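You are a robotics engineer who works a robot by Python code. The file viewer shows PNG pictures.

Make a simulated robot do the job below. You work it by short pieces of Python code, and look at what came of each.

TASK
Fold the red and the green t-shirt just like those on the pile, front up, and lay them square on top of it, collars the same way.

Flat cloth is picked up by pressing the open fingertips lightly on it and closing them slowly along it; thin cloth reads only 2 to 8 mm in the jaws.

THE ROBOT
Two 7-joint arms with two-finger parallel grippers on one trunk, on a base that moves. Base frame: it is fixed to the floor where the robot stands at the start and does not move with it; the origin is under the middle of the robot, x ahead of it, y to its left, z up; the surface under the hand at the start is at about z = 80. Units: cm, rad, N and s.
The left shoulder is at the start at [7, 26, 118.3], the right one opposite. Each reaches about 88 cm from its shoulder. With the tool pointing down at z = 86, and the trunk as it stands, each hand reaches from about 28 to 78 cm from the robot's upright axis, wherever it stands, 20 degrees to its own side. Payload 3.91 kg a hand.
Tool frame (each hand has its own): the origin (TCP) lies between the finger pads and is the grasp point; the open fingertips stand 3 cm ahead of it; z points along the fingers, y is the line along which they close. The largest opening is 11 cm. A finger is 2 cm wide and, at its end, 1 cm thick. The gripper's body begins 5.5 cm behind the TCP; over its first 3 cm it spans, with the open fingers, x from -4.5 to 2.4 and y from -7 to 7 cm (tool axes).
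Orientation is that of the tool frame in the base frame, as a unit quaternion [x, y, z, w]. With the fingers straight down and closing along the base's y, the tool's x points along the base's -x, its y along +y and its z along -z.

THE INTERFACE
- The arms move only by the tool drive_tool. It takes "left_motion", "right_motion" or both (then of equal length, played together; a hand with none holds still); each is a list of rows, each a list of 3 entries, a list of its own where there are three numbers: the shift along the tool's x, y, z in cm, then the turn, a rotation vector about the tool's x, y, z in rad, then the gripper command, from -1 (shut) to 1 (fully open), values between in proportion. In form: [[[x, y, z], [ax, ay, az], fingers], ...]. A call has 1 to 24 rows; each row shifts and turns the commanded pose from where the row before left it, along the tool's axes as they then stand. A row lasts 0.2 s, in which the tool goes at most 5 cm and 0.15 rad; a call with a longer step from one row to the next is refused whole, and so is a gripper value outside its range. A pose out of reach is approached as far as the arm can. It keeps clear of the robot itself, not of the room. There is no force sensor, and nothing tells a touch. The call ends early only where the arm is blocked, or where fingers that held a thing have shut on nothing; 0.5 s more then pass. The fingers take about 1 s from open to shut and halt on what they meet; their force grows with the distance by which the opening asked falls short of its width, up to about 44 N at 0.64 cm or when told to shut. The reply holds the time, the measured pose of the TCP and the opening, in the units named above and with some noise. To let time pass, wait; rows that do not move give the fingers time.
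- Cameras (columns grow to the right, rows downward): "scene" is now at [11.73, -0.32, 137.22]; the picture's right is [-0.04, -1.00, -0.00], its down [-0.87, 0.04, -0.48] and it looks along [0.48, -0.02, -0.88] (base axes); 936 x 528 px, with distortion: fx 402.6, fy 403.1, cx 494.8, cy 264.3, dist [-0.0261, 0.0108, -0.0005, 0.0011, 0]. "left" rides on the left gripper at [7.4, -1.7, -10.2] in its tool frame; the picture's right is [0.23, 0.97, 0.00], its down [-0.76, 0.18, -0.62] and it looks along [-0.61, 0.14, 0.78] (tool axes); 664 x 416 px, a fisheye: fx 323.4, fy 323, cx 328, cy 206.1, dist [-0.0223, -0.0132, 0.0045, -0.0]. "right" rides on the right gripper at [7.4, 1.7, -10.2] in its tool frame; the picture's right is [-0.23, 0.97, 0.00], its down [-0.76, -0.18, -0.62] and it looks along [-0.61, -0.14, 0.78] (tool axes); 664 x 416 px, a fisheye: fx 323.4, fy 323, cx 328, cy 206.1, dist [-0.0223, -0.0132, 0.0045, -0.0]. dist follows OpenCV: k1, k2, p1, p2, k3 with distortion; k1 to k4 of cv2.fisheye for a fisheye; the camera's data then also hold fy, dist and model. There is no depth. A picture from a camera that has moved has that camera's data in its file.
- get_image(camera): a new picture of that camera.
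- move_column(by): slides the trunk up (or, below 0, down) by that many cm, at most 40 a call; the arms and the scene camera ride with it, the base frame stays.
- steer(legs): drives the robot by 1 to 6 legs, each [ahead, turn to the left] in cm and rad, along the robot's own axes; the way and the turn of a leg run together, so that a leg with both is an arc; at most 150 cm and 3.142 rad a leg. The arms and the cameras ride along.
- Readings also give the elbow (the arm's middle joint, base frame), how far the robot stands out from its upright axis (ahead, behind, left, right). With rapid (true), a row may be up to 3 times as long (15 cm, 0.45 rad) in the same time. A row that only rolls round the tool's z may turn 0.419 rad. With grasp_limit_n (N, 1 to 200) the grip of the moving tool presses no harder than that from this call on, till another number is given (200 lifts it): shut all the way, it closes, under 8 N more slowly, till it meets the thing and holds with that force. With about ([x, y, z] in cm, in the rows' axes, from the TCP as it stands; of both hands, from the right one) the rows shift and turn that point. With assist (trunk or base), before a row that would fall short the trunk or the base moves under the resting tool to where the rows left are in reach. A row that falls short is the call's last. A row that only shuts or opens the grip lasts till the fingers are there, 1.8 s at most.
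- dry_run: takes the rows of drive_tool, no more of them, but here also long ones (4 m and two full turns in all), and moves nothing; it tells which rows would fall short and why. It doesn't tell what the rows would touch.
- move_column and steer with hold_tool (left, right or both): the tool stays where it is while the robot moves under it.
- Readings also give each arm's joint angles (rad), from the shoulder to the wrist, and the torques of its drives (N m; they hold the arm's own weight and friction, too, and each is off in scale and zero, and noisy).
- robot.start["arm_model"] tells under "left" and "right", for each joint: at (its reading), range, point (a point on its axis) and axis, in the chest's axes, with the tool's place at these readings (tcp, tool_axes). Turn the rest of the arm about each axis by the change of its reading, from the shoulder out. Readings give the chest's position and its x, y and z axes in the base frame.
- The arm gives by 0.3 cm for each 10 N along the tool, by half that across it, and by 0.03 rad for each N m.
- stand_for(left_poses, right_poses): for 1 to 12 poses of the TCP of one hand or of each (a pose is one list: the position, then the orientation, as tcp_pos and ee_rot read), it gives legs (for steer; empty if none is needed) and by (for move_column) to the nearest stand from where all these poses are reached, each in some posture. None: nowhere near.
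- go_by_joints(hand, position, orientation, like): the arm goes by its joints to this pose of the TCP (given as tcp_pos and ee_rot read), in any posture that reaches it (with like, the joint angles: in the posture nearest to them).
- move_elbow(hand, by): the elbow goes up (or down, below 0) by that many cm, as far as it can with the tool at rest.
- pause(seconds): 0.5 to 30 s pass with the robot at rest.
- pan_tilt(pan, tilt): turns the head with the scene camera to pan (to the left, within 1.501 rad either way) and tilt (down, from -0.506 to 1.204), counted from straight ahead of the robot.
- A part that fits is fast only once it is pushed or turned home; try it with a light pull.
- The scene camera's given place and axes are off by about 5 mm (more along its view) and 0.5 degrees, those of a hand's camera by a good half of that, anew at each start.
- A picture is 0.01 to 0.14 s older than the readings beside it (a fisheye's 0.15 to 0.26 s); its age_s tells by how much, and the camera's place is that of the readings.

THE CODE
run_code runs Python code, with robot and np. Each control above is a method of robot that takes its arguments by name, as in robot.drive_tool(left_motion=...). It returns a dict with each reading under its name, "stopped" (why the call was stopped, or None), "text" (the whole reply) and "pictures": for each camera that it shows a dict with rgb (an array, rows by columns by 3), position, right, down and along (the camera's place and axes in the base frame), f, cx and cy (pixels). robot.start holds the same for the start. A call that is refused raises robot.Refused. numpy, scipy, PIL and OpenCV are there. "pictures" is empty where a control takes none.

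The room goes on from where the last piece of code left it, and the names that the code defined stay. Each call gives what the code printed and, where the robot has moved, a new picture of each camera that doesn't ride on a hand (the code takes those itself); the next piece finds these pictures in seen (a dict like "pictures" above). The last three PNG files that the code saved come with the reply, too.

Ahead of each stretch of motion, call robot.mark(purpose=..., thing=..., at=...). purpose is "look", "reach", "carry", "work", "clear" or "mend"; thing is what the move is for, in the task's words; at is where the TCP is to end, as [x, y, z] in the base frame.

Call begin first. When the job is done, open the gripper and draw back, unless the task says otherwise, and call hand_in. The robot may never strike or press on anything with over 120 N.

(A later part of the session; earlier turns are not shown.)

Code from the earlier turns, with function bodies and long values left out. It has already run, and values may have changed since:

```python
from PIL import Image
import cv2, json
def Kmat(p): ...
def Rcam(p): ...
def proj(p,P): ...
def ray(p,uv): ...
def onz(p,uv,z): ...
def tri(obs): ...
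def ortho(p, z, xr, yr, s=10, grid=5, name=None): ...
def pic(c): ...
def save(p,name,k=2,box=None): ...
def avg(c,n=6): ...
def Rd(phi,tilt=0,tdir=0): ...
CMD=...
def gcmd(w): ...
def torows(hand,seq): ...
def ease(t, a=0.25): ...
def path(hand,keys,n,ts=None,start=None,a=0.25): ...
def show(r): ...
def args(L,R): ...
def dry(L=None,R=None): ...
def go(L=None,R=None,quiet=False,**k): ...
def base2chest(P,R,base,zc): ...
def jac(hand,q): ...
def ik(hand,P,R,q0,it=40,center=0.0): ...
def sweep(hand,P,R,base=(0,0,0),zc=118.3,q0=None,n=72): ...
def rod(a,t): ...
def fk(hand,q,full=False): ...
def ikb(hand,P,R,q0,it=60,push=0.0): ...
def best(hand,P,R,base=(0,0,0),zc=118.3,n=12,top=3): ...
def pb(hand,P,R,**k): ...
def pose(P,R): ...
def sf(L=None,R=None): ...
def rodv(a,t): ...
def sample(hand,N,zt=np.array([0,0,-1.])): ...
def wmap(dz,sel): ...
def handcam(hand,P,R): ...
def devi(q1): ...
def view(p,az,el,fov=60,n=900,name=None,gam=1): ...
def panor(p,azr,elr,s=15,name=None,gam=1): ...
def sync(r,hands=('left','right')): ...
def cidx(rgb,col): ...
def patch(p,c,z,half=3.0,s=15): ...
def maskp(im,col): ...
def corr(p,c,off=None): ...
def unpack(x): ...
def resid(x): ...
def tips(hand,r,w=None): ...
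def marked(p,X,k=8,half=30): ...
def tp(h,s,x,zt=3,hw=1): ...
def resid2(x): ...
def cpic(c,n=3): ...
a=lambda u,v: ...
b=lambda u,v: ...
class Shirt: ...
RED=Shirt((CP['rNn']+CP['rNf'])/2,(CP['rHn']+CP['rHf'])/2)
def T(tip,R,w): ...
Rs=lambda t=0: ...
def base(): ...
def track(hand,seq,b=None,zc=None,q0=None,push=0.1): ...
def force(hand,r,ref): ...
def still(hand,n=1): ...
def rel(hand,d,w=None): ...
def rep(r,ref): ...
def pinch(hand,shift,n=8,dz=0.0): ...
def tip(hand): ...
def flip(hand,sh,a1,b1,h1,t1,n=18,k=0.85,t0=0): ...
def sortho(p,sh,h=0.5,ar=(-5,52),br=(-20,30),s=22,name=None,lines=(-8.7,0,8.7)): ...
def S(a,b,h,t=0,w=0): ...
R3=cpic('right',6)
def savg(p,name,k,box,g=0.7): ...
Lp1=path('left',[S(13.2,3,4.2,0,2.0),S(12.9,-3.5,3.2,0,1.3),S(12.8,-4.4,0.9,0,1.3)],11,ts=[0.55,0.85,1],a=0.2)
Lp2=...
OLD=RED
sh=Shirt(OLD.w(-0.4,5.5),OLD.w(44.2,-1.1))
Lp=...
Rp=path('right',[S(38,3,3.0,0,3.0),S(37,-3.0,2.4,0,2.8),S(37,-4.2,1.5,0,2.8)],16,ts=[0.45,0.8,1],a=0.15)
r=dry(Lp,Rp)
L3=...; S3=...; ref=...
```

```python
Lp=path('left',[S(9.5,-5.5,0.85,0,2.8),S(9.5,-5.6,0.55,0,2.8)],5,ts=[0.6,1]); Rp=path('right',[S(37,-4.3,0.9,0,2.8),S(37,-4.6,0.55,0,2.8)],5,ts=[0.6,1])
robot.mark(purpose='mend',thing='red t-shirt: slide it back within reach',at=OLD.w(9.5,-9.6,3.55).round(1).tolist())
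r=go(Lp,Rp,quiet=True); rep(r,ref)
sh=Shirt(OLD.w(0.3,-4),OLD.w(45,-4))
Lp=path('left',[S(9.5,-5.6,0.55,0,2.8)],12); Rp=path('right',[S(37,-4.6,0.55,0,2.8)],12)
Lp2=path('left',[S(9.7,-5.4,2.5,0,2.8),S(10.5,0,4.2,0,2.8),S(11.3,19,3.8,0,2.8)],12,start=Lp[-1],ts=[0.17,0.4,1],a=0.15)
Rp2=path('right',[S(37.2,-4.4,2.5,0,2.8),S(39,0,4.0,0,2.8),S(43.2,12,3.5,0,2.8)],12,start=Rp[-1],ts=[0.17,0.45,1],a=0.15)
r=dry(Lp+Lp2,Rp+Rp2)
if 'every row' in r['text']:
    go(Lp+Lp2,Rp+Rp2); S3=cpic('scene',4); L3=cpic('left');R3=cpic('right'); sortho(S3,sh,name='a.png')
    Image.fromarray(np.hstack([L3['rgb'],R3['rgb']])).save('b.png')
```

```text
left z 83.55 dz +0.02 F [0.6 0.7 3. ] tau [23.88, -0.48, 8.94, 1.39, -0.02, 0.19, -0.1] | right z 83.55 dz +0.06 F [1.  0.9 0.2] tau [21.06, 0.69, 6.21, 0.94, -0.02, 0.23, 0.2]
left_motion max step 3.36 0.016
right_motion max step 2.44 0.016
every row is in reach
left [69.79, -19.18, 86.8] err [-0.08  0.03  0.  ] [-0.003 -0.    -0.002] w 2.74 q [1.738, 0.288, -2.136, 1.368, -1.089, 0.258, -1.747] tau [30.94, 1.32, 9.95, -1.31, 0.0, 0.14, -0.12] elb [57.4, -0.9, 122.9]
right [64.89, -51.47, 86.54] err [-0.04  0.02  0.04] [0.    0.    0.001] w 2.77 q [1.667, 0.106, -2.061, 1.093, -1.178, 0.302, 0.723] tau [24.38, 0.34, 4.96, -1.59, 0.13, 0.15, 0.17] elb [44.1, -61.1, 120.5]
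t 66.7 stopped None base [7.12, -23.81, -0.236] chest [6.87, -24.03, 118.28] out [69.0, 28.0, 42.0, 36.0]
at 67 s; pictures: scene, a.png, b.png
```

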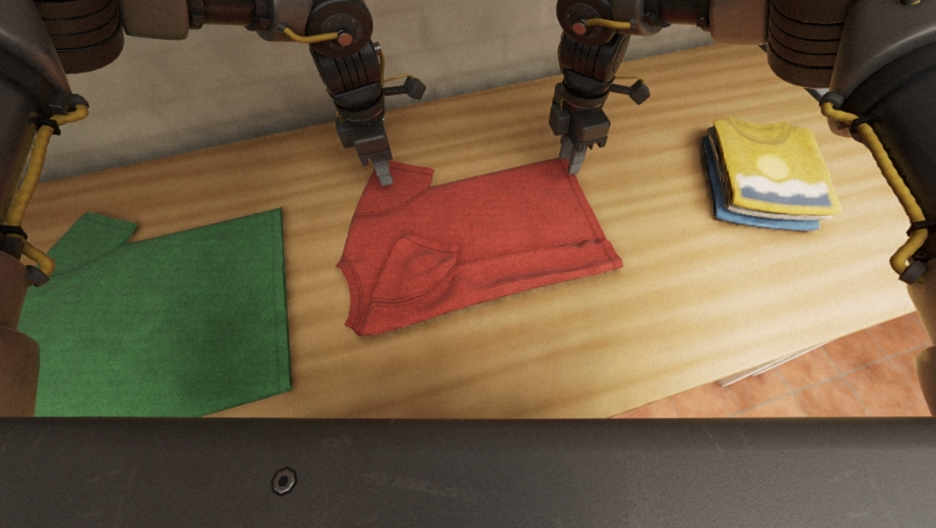

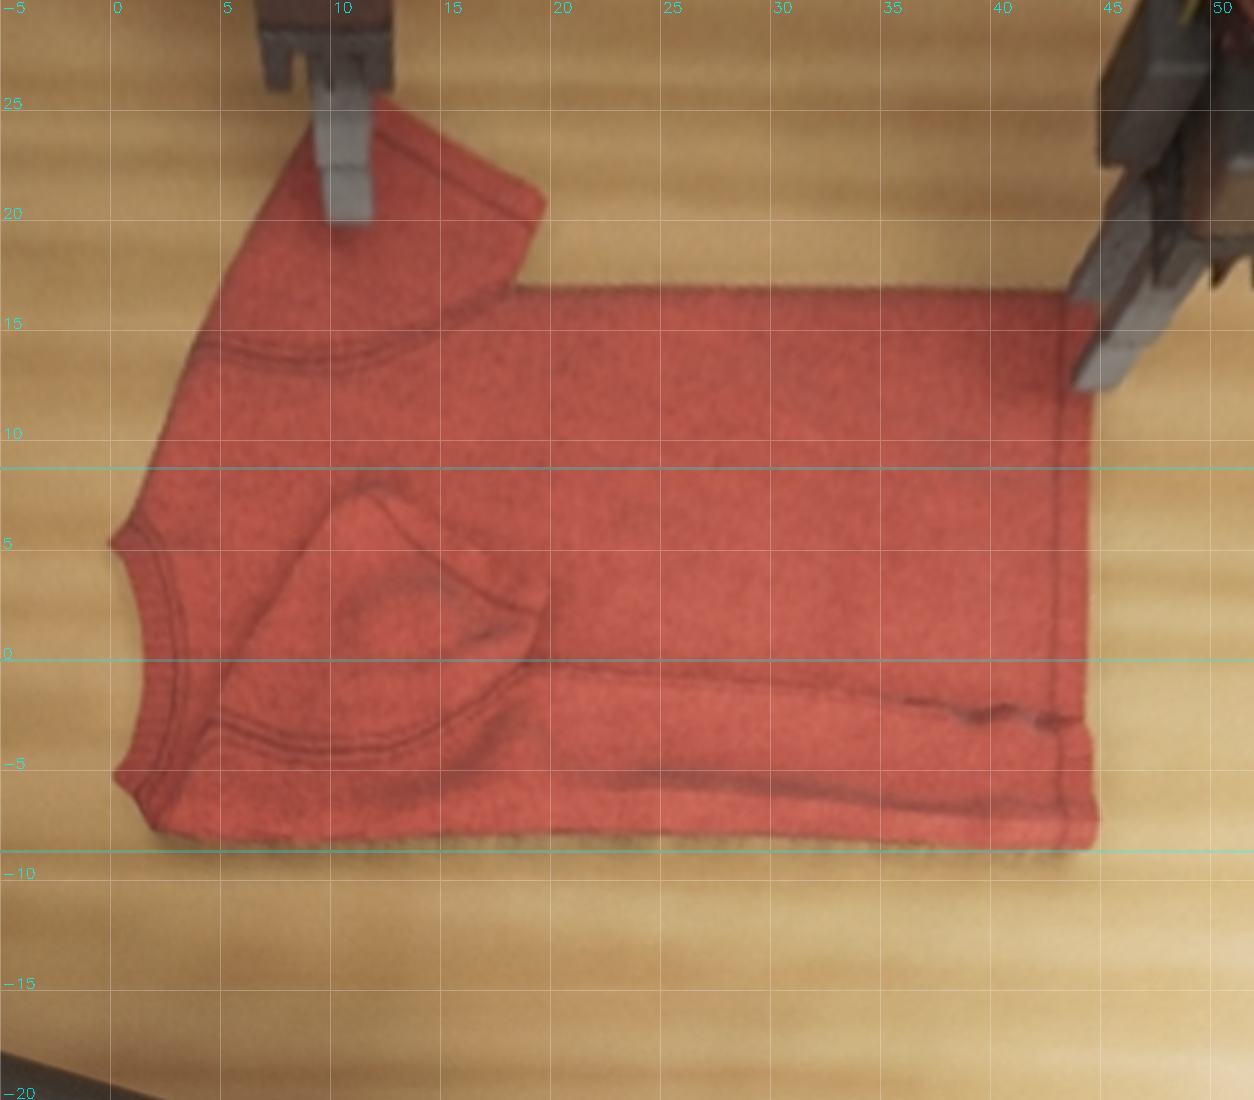

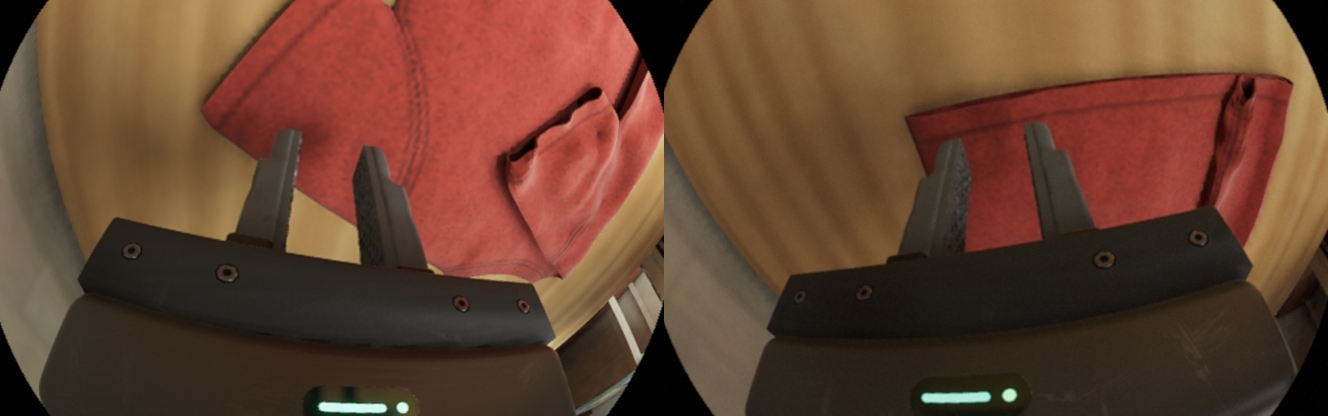

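```python
a=sortho(L3,sh,h=0.3,ar=(3,23),br=(12,30),s=35); b=sortho(R3,sh,h=0.3,ar=(33,53),br=(4,22),s=35)
Image.fromarray(np.hstack([a,b])).save('a.png')
print(sh.ab(onz(L3,[202,107],80.3)),sh.ab(onz(R3,[905-664,116],80.3)))
```

```text
[[10.92921084 26.32152686]] [[44.59683952 16.92826781]]
at 67 s; pictures: a.png
```

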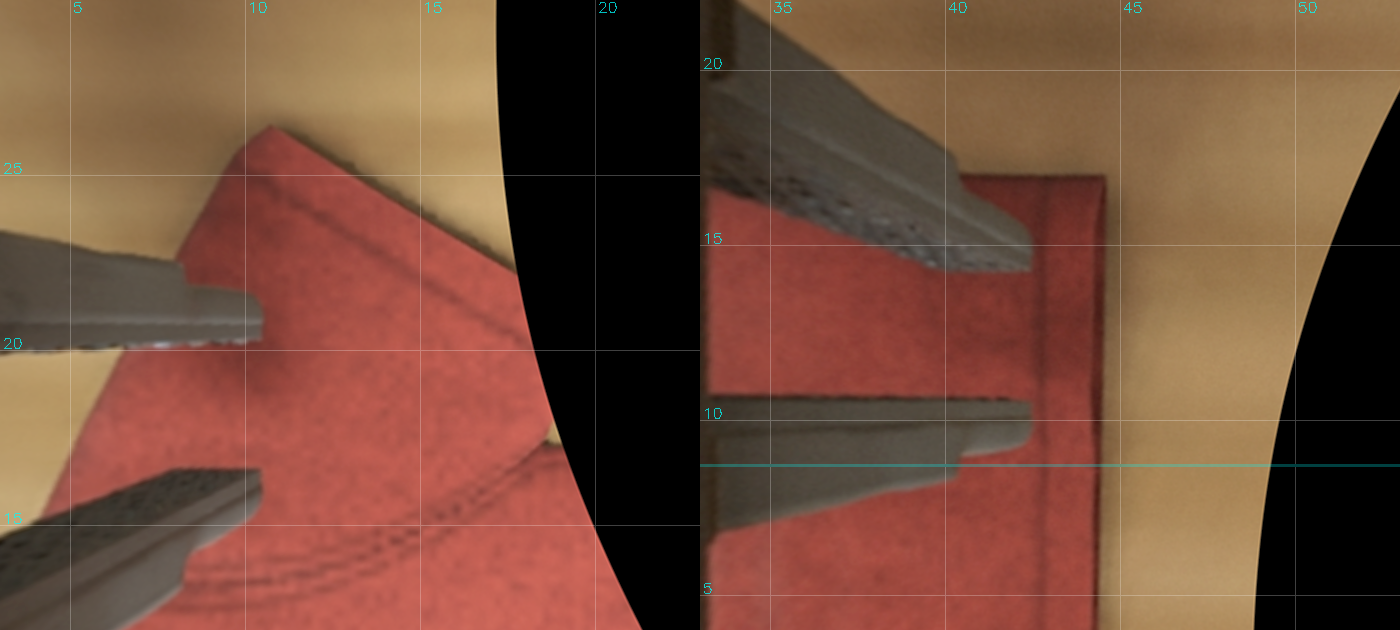

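```python
v3=np.r_[sh.v,0]
Lp=path('left',[S(11.2,23.6,2.0,0,2.8),S(11.2,24.1,0.12,0,2.8)],8,ts=[0.6,1],a=0.3); Rp=path('right',[S(43.1,14.7,2.0,0,2.8),S(43.1,15.1,0.12,0,2.8)],8,ts=[0.6,1],a=0.3)
r=dry(Lp,Rp)
if 'every row' in r['text']:
    robot.mark(purpose='reach',thing='red t-shirt: far sleeve tip and hem corner',at=Lp[-1][0].round(1).tolist())
    r=go(Lp,Rp); L3=cpic('left',1);R3=cpic('right',1)
    Image.fromarray(np.hstack([L3['rgb'],R3['rgb']])).save('b.png')
```

```text
left_motion max step 1.64 0.0
right_motion max step 0.99 0.0
every row is in reach
left [74.87, -18.76, 83.27] err [-0.09  0.02  0.15] [-0.004 -0.002 -0.002] w 2.74 q [1.627, 0.195, -2.178, 1.007, -1.073, 0.353, -1.958] tau [30.61, 1.78, 6.75, -0.44, -0.18, 0.07, -0.1] elb [57.5, -4.4, 118.8]
right [67.97, -51.17, 83.25] err [-0.05  0.03  0.13] [ 0.    -0.003 -0.002] w 2.77 q [1.578, -0.031, -2.168, 0.766, -1.134, 0.421, 0.592] tau [23.35, 0.75, 2.7, -1.91, 0.11, 0.16, 0.17] elb [45.2, -56.1, 117.0]
t 68.8 stopped None base [7.13, -23.81, -0.236] chest [6.83, -23.98, 118.43] out [72.0, 28.0, 39.0, 33.0]
at 69 s; pictures: scene, b.png
```

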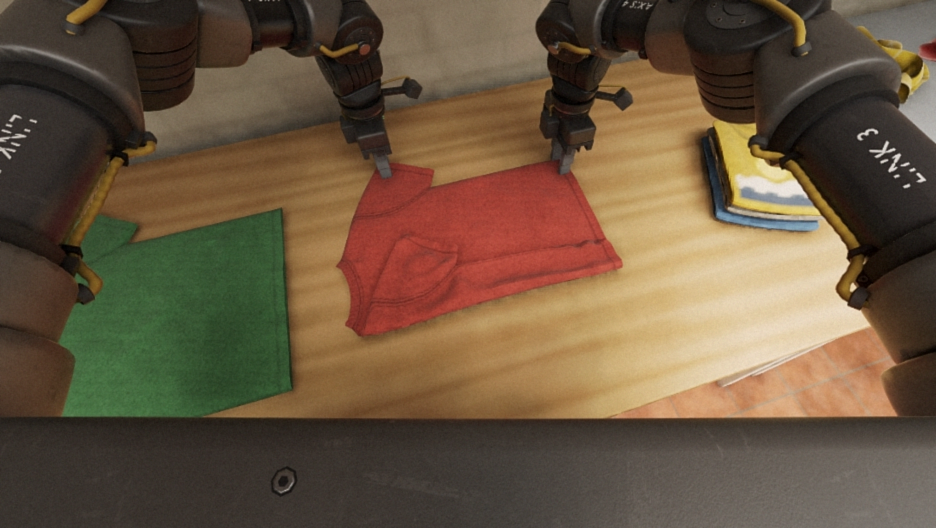

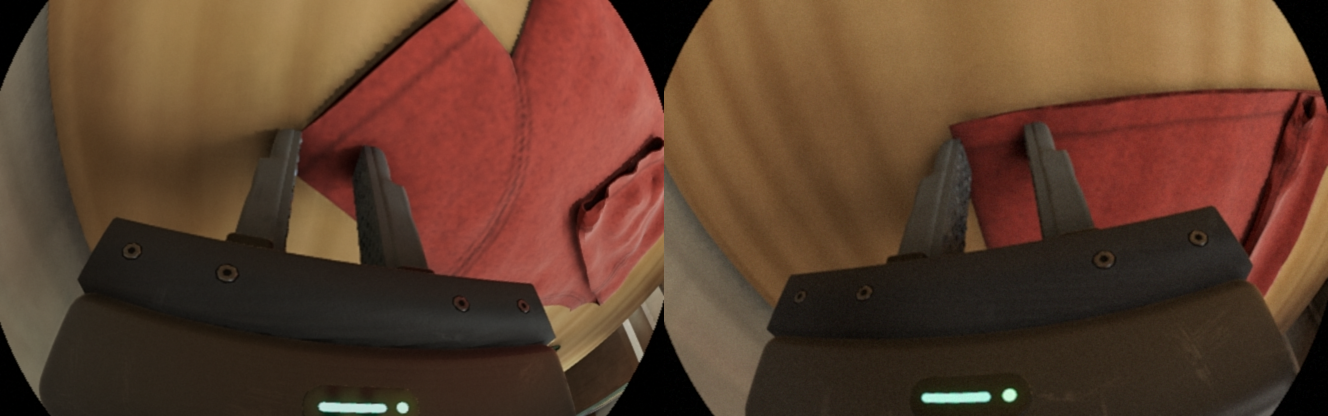

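```python
robot.mark(purpose='reach',thing='red t-shirt: pinch far sleeve tip and hem corner',at=(CMD['left'][0]-1.25*v3).round(1).tolist())
r=go(pinch('left',-1.25*v3,n=6),pinch('right',-1.25*v3,n=6),grasp_limit_n=16)
S3=cpic('scene',2);L3=cpic('left',2);R3=cpic('right',2); sortho(S3,sh,name='a.png')
def hands(name='b.png',k=3,box=(200,40,470,260)):
    Image.fromarray(np.hstack([cv2.resize((255*(p['rgb'][box[1]:box[3],box[0]:box[2]]/255.)**.75).astype(np.uint8),None,fx=k,fy=k,interpolation=cv2.INTER_CUBIC) for p in (L3,R3)])).save(name)
hands()
```

```text
left [73.66, -18.82, 83.27] err [-0.05  0.04  0.15] [-0.006 -0.003  0.002] w 0.0 q [1.634, 0.227, -2.152, 1.093, -1.077, 0.307, -1.915] tau [29.65, 0.43, 7.78, -0.34, -0.15, 0.28, -0.18] elb [57.6, -3.3, 119.1]
right [66.76, -51.19, 83.27] err [-0.01  0.09  0.15] [-0.001 -0.001  0.001] w 0.22 q [1.59, 0.021, -2.117, 0.887, -1.141, 0.347, 0.637] tau [23.56, 1.67, 3.45, -0.89, -0.06, 0.21, 0.22] elb [44.9, -58.0, 117.5]
t 71.4 stopped None base [7.13, -23.81, -0.236] chest [6.84, -24.03, 118.41] out [71.0, 28.0, 40.0, 33.0]
at 71 s; pictures: scene, a.png, b.png
```

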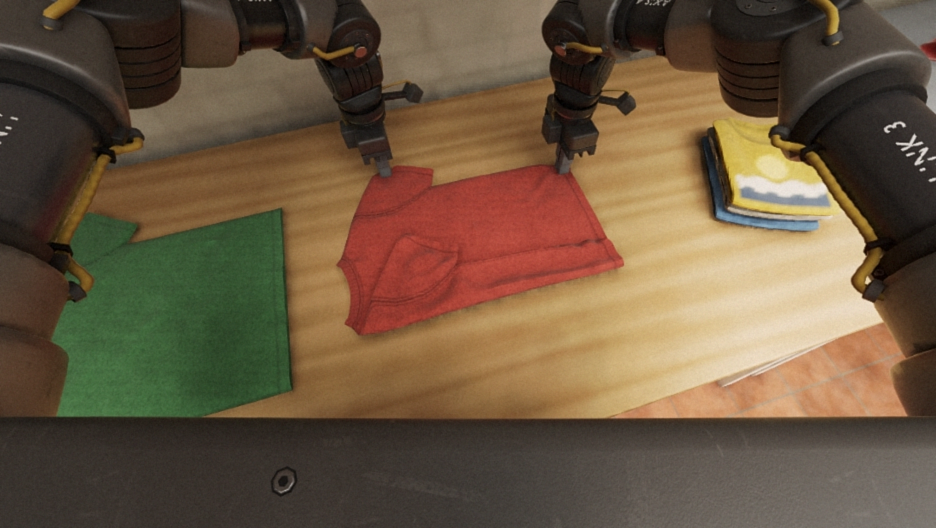

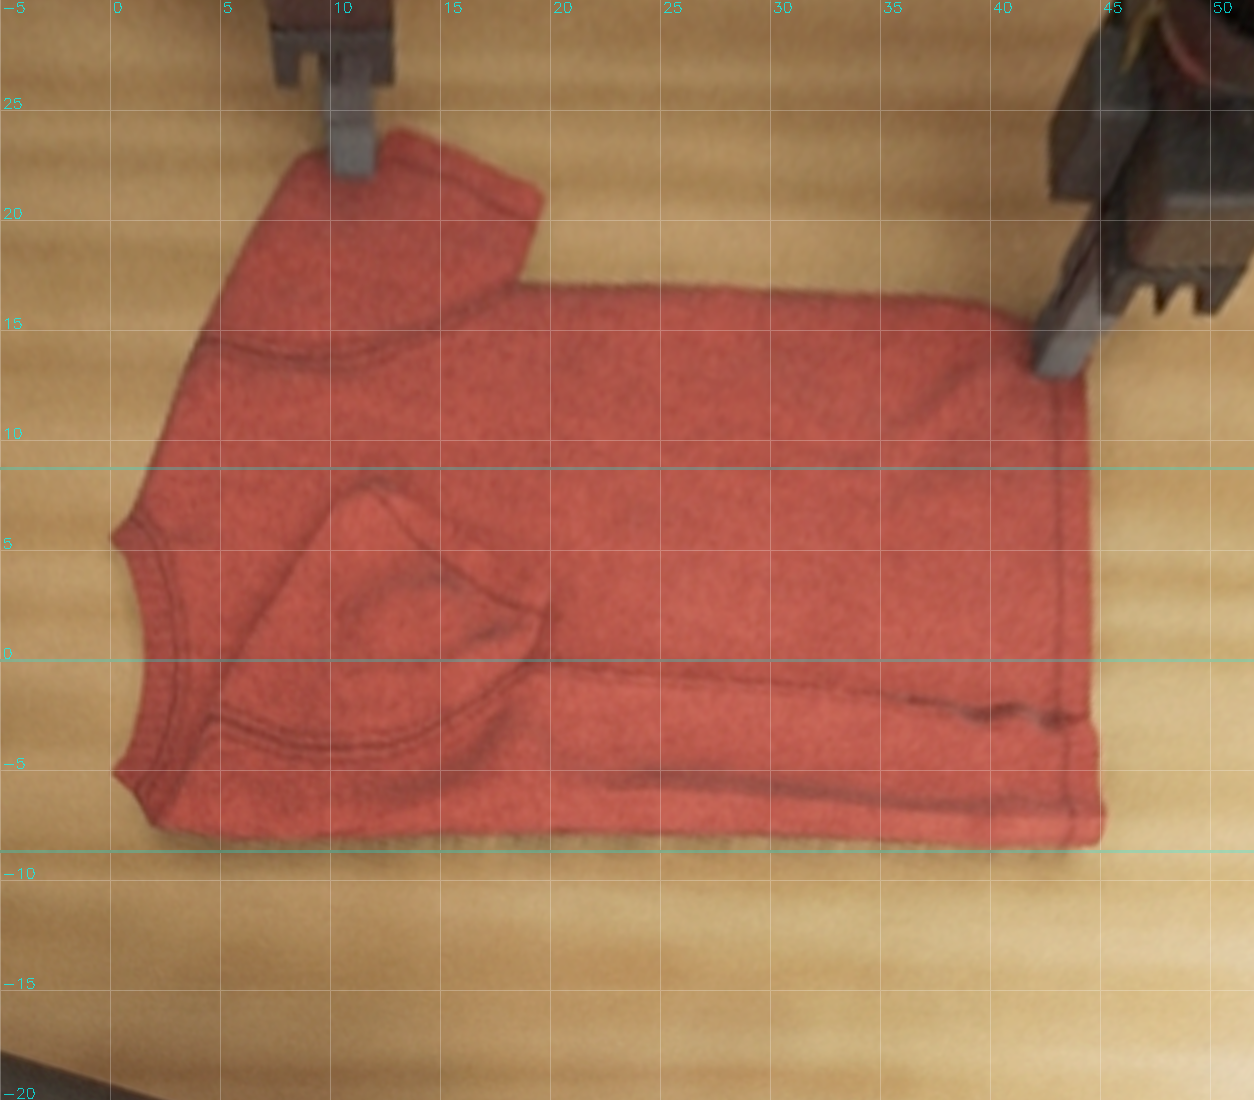

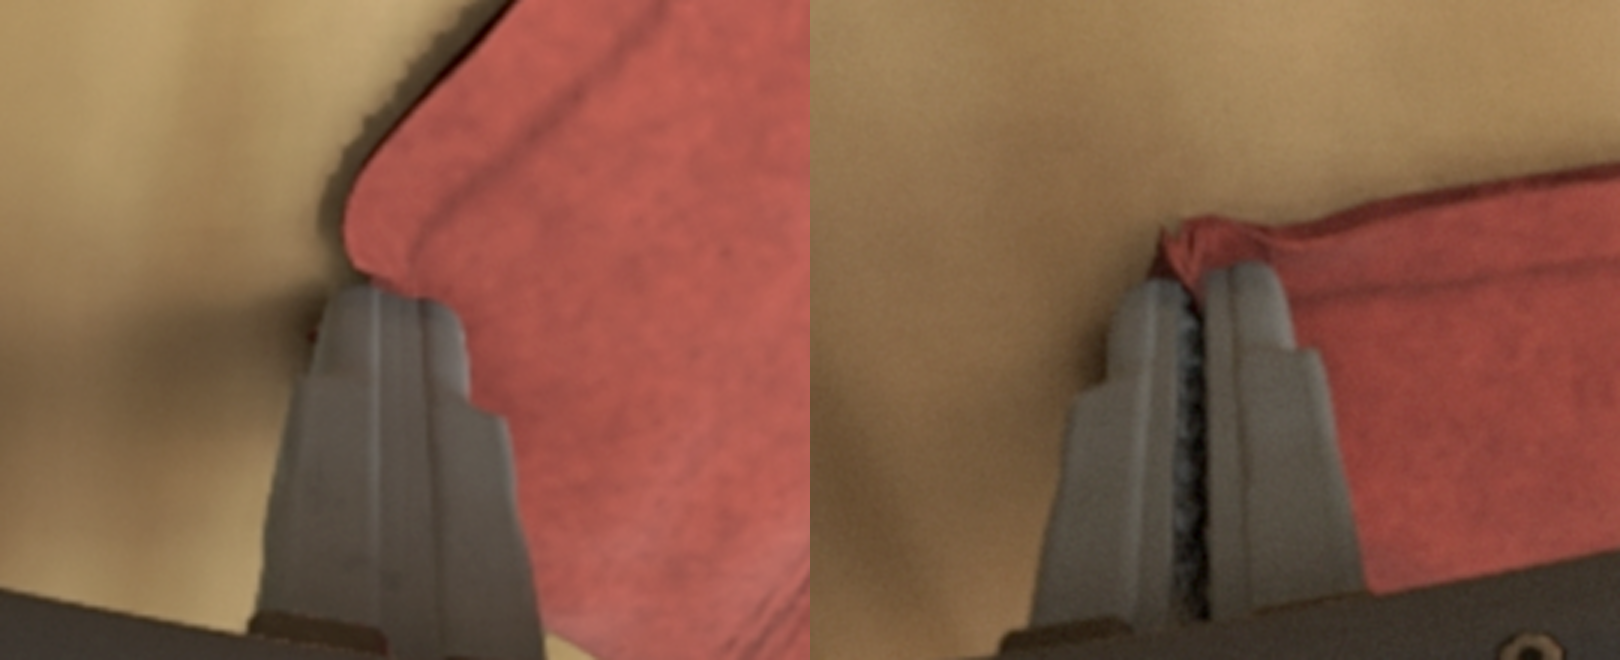

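```python
Lp=path('left',[S(11.2,22.5,2.3,2)],4); Rp=path('right',[S(43.1,13.6,1.3,2)],4)
robot.mark(purpose='work',thing='red t-shirt: fold the far side in',at=Lp[-1][0].round(1).tolist())
r=go(Lp,Rp); L3=cpic('left',2);R3=cpic('right',2); hands()
```

```text
left [73.22, -18.81, 85.33] err [-0.04  0.08  0.03] [-0.005  0.002 -0.   ] w 0.0 q [1.679, 0.258, -2.126, 1.192, -1.096, 0.257, -1.866] tau [30.86, -0.94, 9.03, -0.94, -0.17, 0.28, -0.11] elb [57.6, -2.1, 120.8]
right [66.48, -51.22, 84.27] err [ 0.07  0.08 -0.03] [-0.004  0.004  0.002] w 0.22 q [1.614, 0.068, -2.077, 0.99, -1.138, 0.283, 0.679] tau [25.17, 0.47, 4.38, -1.63, 0.03, 0.19, 0.21] elb [44.6, -59.7, 118.5]
t 72.7 stopped None base [7.13, -23.81, -0.236] chest [6.9, -24.02, 118.41] out [70.0, 28.0, 42.0, 34.0]
at 73 s; pictures: scene, b.png
```

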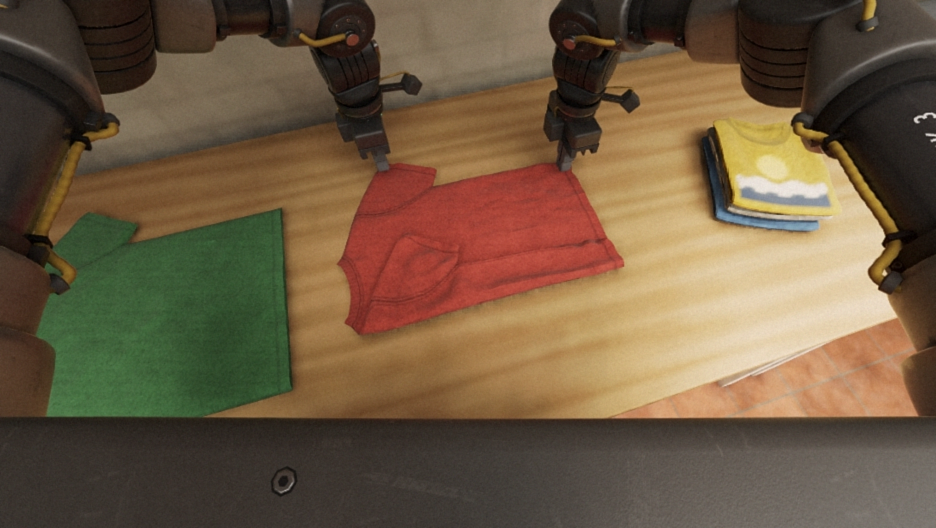

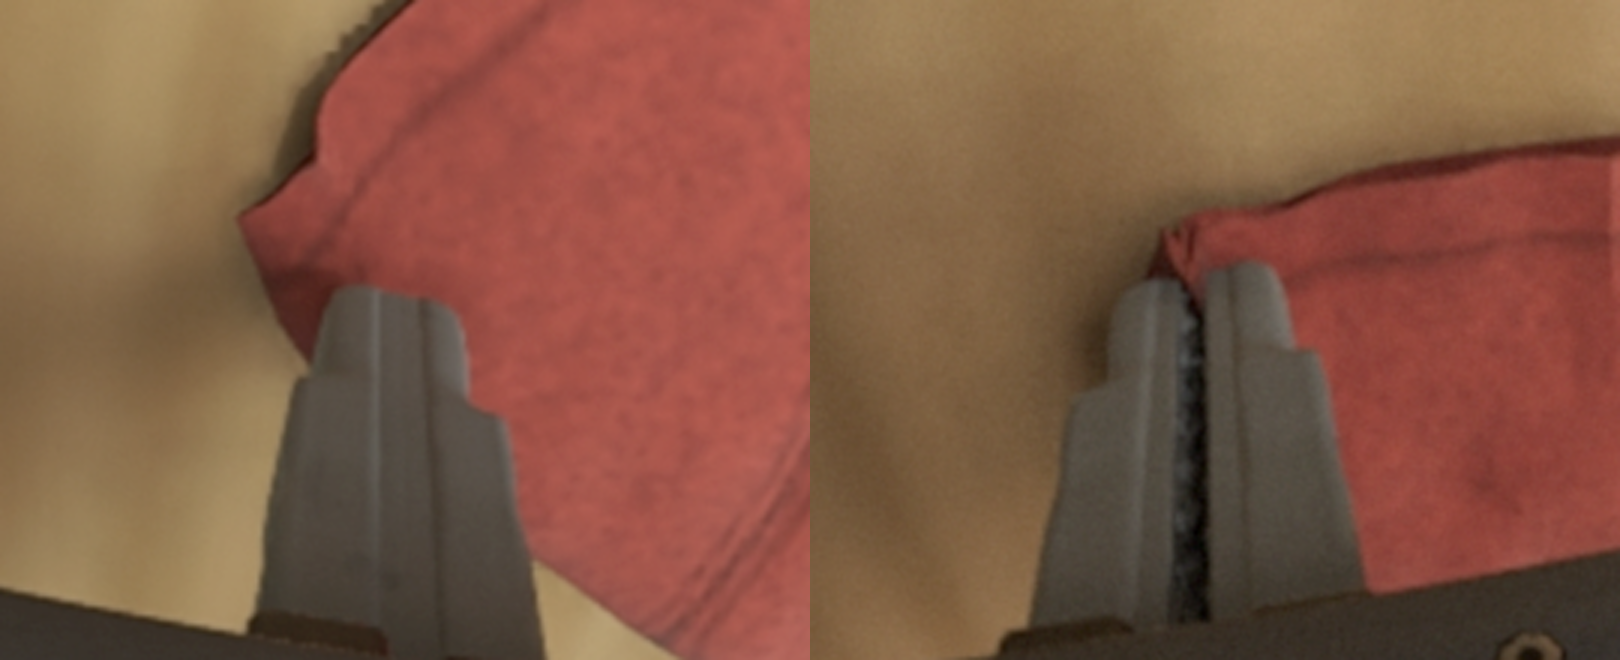

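```python
print(sh.ab(onz(L3,[200+238/3,40+215/3],80.3)))
Lp=path('left',[S(11.4,22.8,1.9,0,4.0),S(11.4,22.8,0.1,0,4.0)],9,ts=[0.55,1],a=0.2)
robot.mark(purpose='mend',thing='red t-shirt: pinch the far sleeve tip again',at=Lp[-1][0].round(1).tolist())
r=go(Lp); 
r=go(pinch('left',-1.8*v3,n=8)); L3=cpic('left',2);R3=cpic('right',1); hands()
S3=cpic('scene',2); sortho(S3,sh,name='a.png');
```

```text
[[11.82809031 25.28399107]]
left [73.63, -19.02, 83.3] err [-0.04  0.05  0.2 ] [ 0.003 -0.006  0.001] w 4.03 q [1.634, 0.218, -2.152, 1.089, -1.082, 0.304, -1.911] tau [30.05, -0.06, 8.03, -1.02, 0.12, 0.26, -0.21] elb [57.6, -3.6, 119.1]
right [66.45, -51.22, 84.3] err [0.04 0.08 0.  ] [-0.004  0.004  0.002] w 0.22 q [1.614, 0.068, -2.077, 0.99, -1.138, 0.283, 0.679] tau [24.92, 1.2, 4.48, -1.6, 0.09, 0.1, 0.21] elb [44.6, -59.7, 118.5]
t 74.8 stopped None base [7.13, -23.81, -0.236] chest [6.85, -24.01, 118.42] out [70.0, 28.0, 40.0, 34.0]
left [71.82, -19.15, 83.26] err [-0.06  0.03  0.16] [ 0.001 -0.001  0.004] w 0.41 q [1.641, 0.251, -2.122, 1.197, -1.091, 0.25, -1.848] tau [29.87, 0.0, 8.11, -1.15, 0.0, 0.17, -0.04] elb [57.7, -2.4, 119.4]
right [66.46, -51.22, 84.28] err [ 0.05  0.08 -0.02] [-0.004  0.004  0.002] w 0.22 q [1.613, 0.068, -2.077, 0.99, -1.138, 0.283, 0.679] tau [25.49, 0.92, 4.49, -1.39, 0.02, 0.16, 0.24] elb [44.6, -59.7, 118.5]
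t 78.1 stopped None base [7.13, -23.81, -0.236] chest [6.86, -24.02, 118.41] out [70.0, 28.0, 41.0, 34.0]
at 78 s; pictures: scene, b.png, a.png
```

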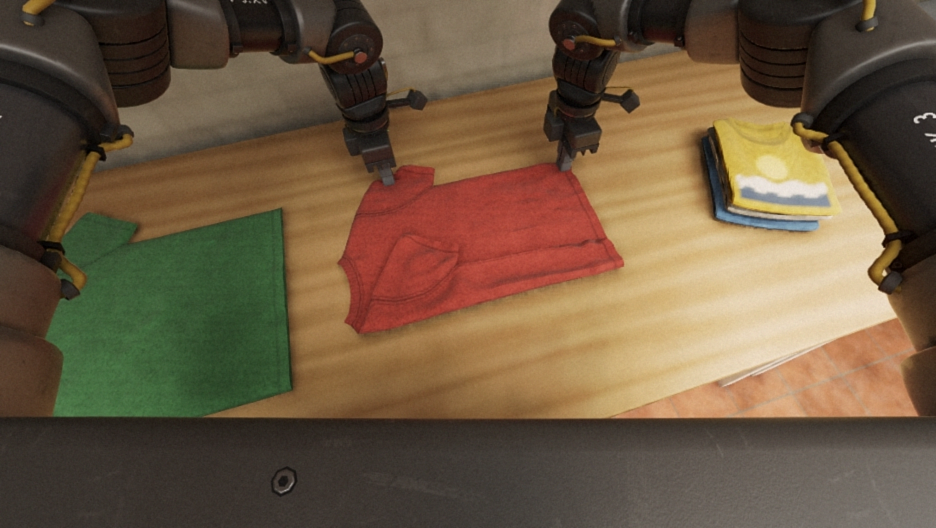

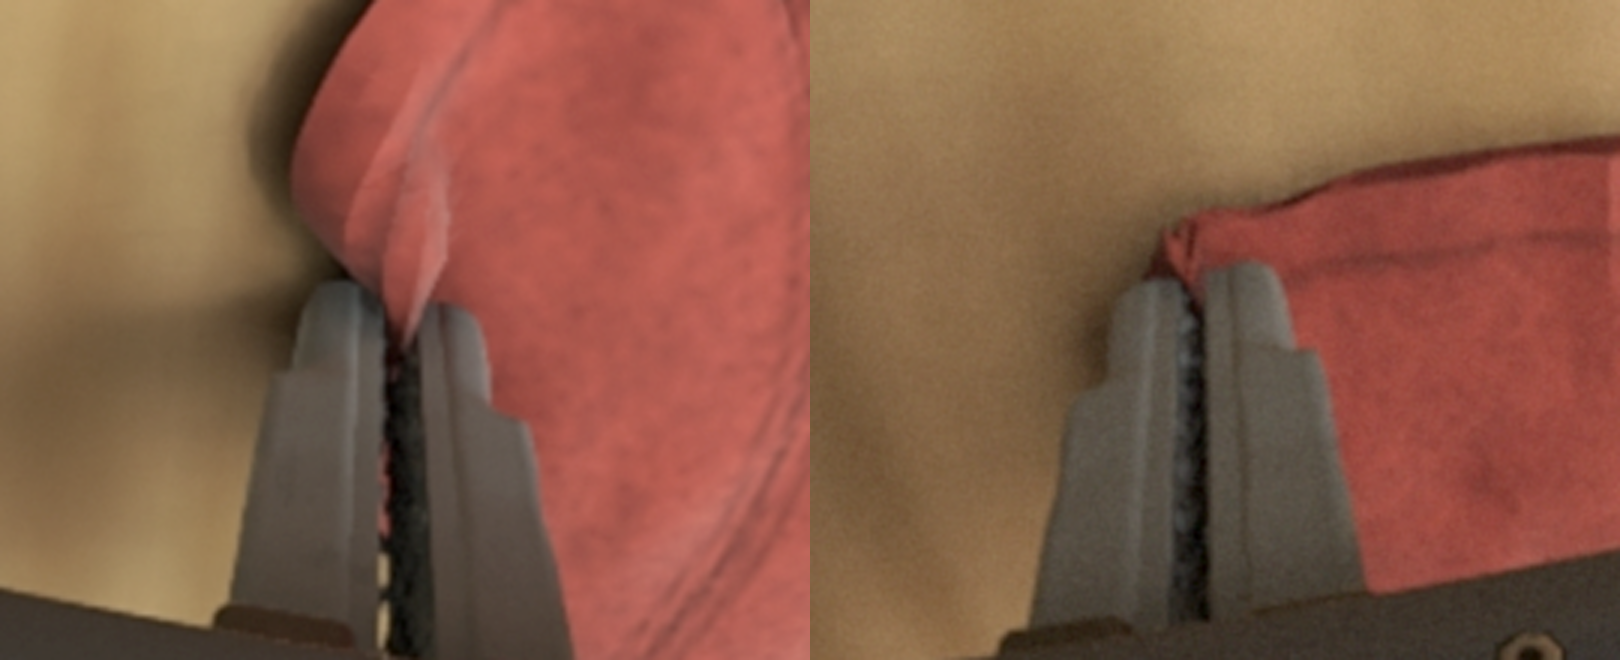

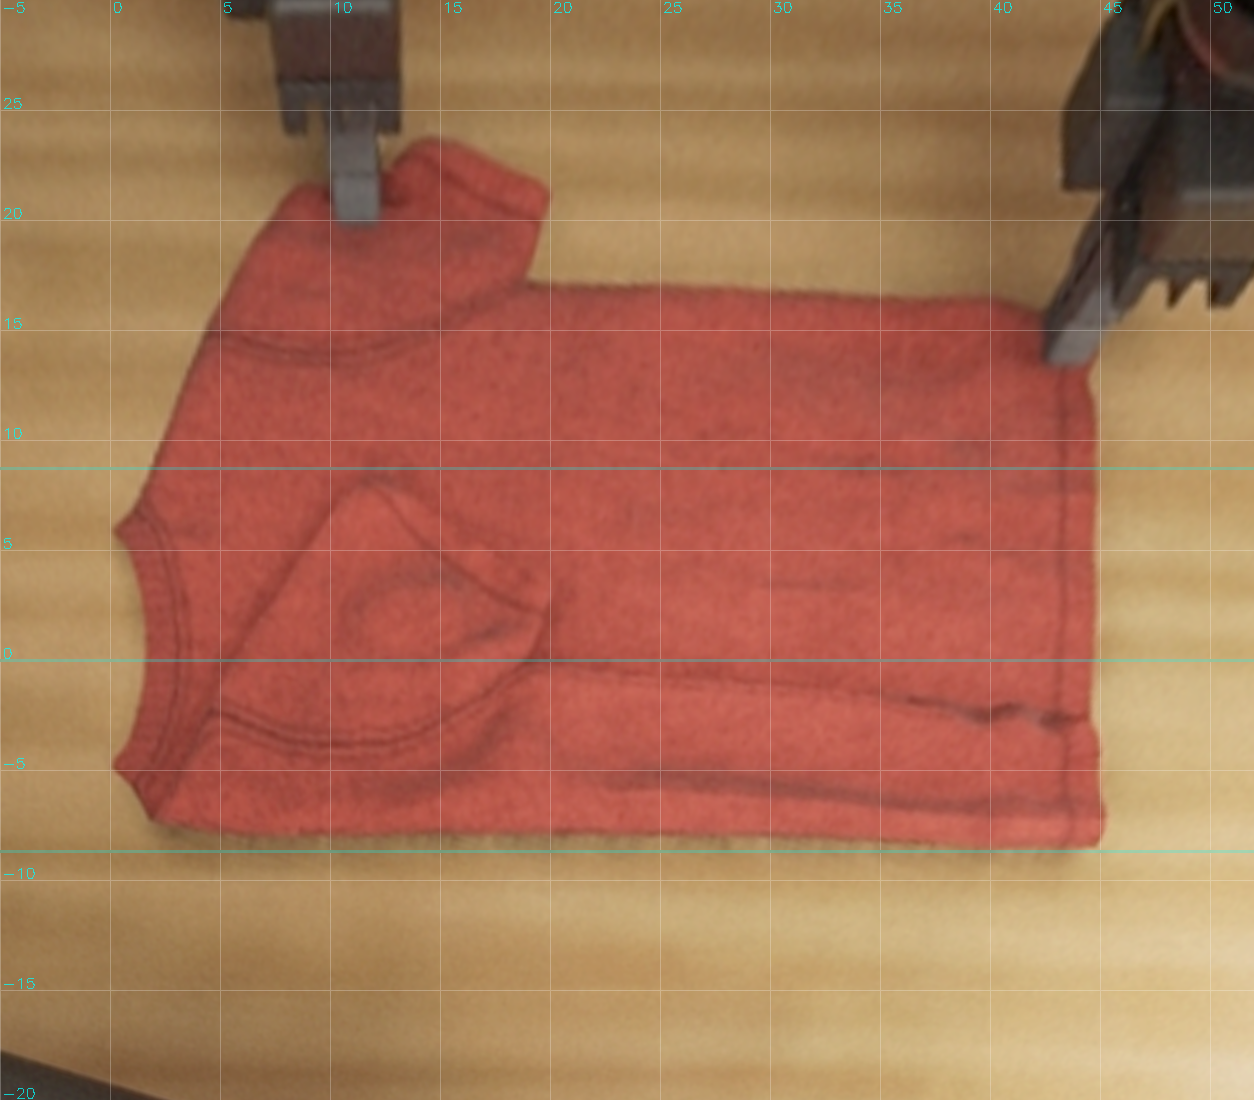

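```python
Lp=flip('left',sh,11.6,0.3,1.9,40,n=18); Rp=flip('right',sh,43.1,4.7,1.2,35,n=18,k=0.7,t0=2)
r=dry(Lp,Rp)
if 'every row' in r['text']:
    robot.mark(purpose='work',thing='red t-shirt: fold the far side in',at=Lp[-1][0].round(1).tolist())
    go(Lp,Rp); S3=cpic('scene',3);L3=cpic('left',2);R3=cpic('right',2); sortho(S3,sh,name='a.png',lines=(-7.9,0.4,9.2)); hands(k=1.3,box=(0,0,664,416))
```

```text
left_motion max step 2.39 0.048
right_motion max step 1.08 0.04
every row is in reach
left [49.48, -20.87, 84.18] err [ 0.17 -0.04 -0.02] [0.001 0.007 0.003] w 0.41 q [1.74, -0.415, -2.494, 2.32, -1.445, -0.614, 0.009] tau [20.79, 3.23, 5.49, 2.78, -1.14, 0.32, -0.18] elb [48.6, -24.8, 121.6]
right [55.9, -51.96, 83.6] err [-0.02  0.01 -0.06] [0.001 0.003 0.003] w 0.22 q [1.567, 0.517, -2.051, 2.005, -0.801, -0.737, 0.988] tau [20.19, 1.29, 6.18, 1.65, 0.46, -0.19, 0.27] elb [37.1, -74.8, 116.7]
t 82.2 stopped None base [7.13, -23.81, -0.236] chest [6.89, -24.03, 118.31] out [57.0, 28.0, 34.0, 50.0]
at 82 s; pictures: scene, a.png, b.png
```

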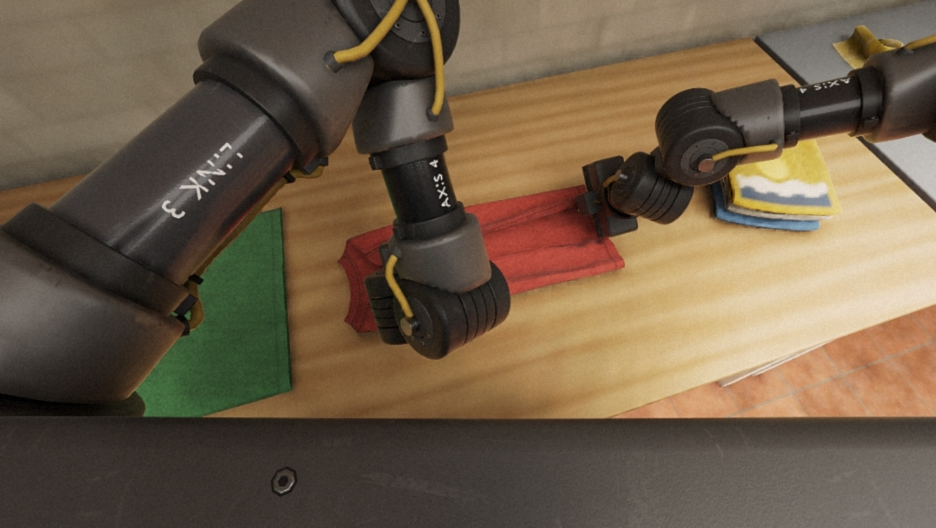

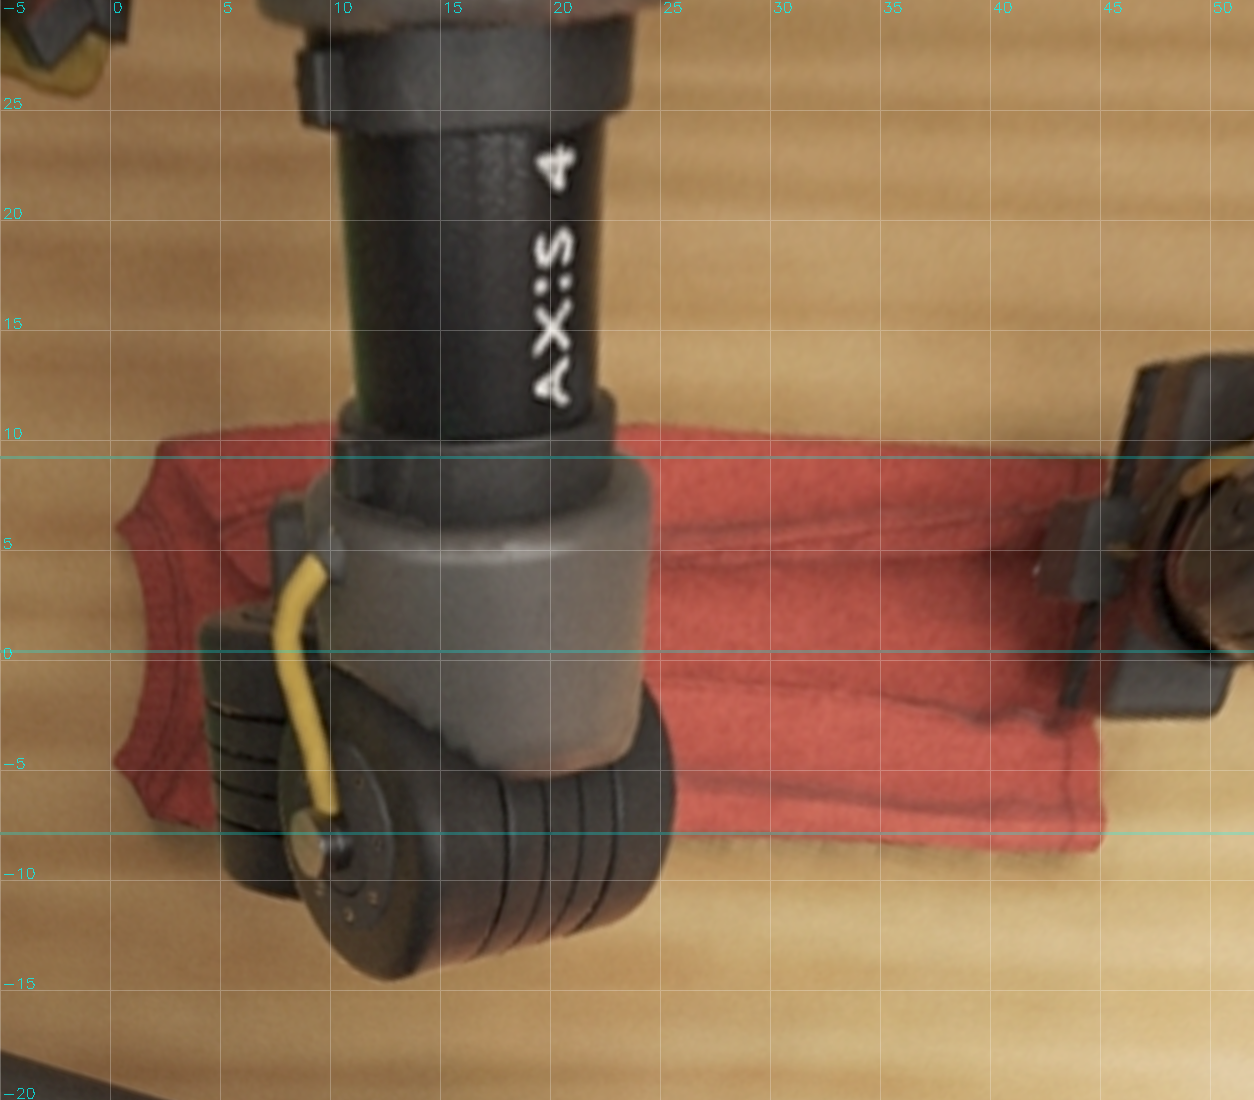

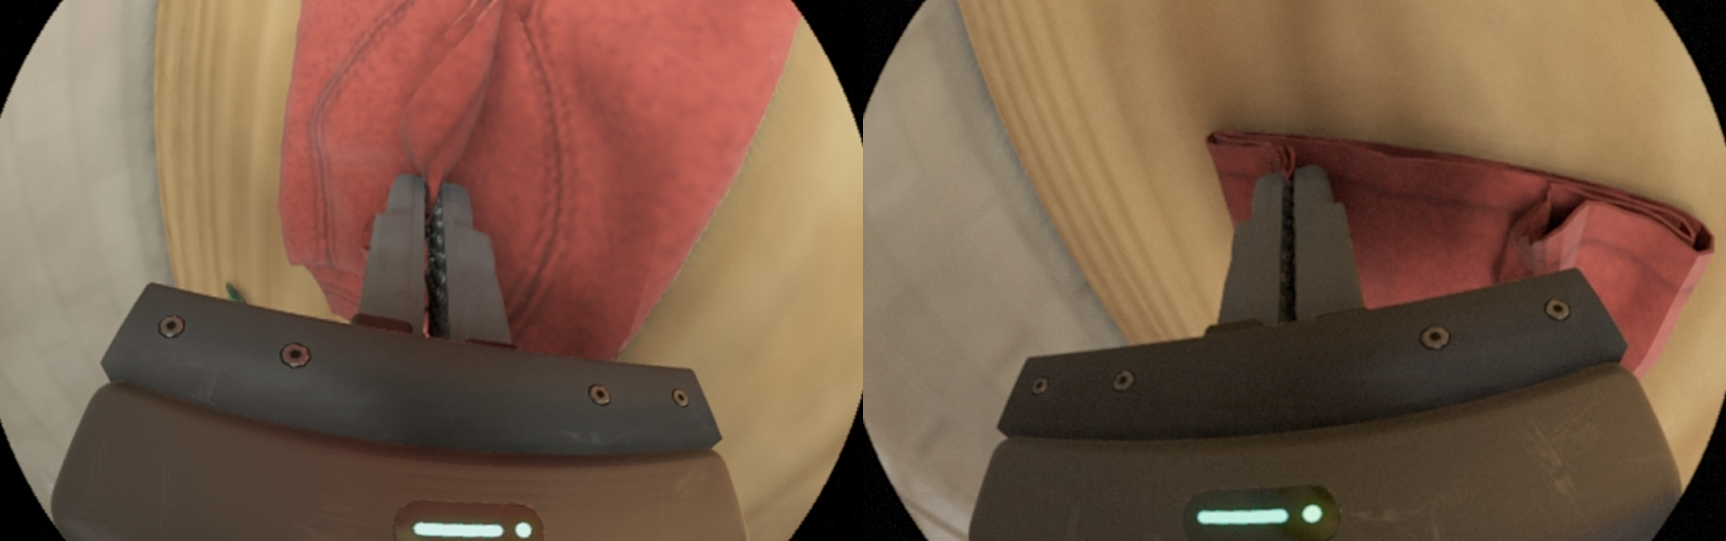

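```python
Lp=path('left',[S(11.6,-2.0,1.7,24)],6); Rp=path('right',[S(43.1,3.9,1.1,28)],6)
r=dry(Lp,Rp)
if 'every row' in r['text']:
    robot.mark(purpose='work',thing='red t-shirt: fold the far side in',at=Lp[-1][0].round(1).tolist())
    go(Lp,Rp); S3=cpic('scene',3);L3=cpic('left',2);R3=cpic('right',2); 
    a=sortho(S3,sh,lines=(-7.9,0.4,9.2),br=(-13,14),h=0.8); b=sortho(L3,sh,lines=(-7.9,0.4,9.2),br=(-13,14),h=0.8); Image.fromarray(np.vstack([a,b])).save('a.png'); hands(k=1.3,box=(0,0,664,416))
```

```text
left_motion max step 0.36 0.062
right_motion max step 0.11 0.027
every row is in reach
left [47.67, -20.97, 84.46] err [-0.05 -0.04  0.02] [-0.004 -0.002  0.002] w 0.41 q [1.791, -0.14, -2.307, 2.334, -1.237, -0.524, -0.407] tau [21.46, 3.15, 7.73, 2.06, -0.64, 0.06, -0.17] elb [53.7, -16.2, 124.4]
right [55.41, -51.96, 83.76] err [-0.02  0.04  0.01] [ 0.001 -0.001 -0.003] w 0.22 q [1.604, 0.48, -2.039, 1.972, -0.909, -0.586, 1.072] tau [19.86, 0.9, 6.47, 1.71, 0.46, -0.21, 0.15] elb [38.0, -73.7, 118.1]
t 83.8 stopped None base [7.13, -23.81, -0.236] chest [6.88, -24.06, 118.31] out [57.0, 28.0, 32.0, 48.0]
at 85 s; pictures: scene, a.png, b.png
```

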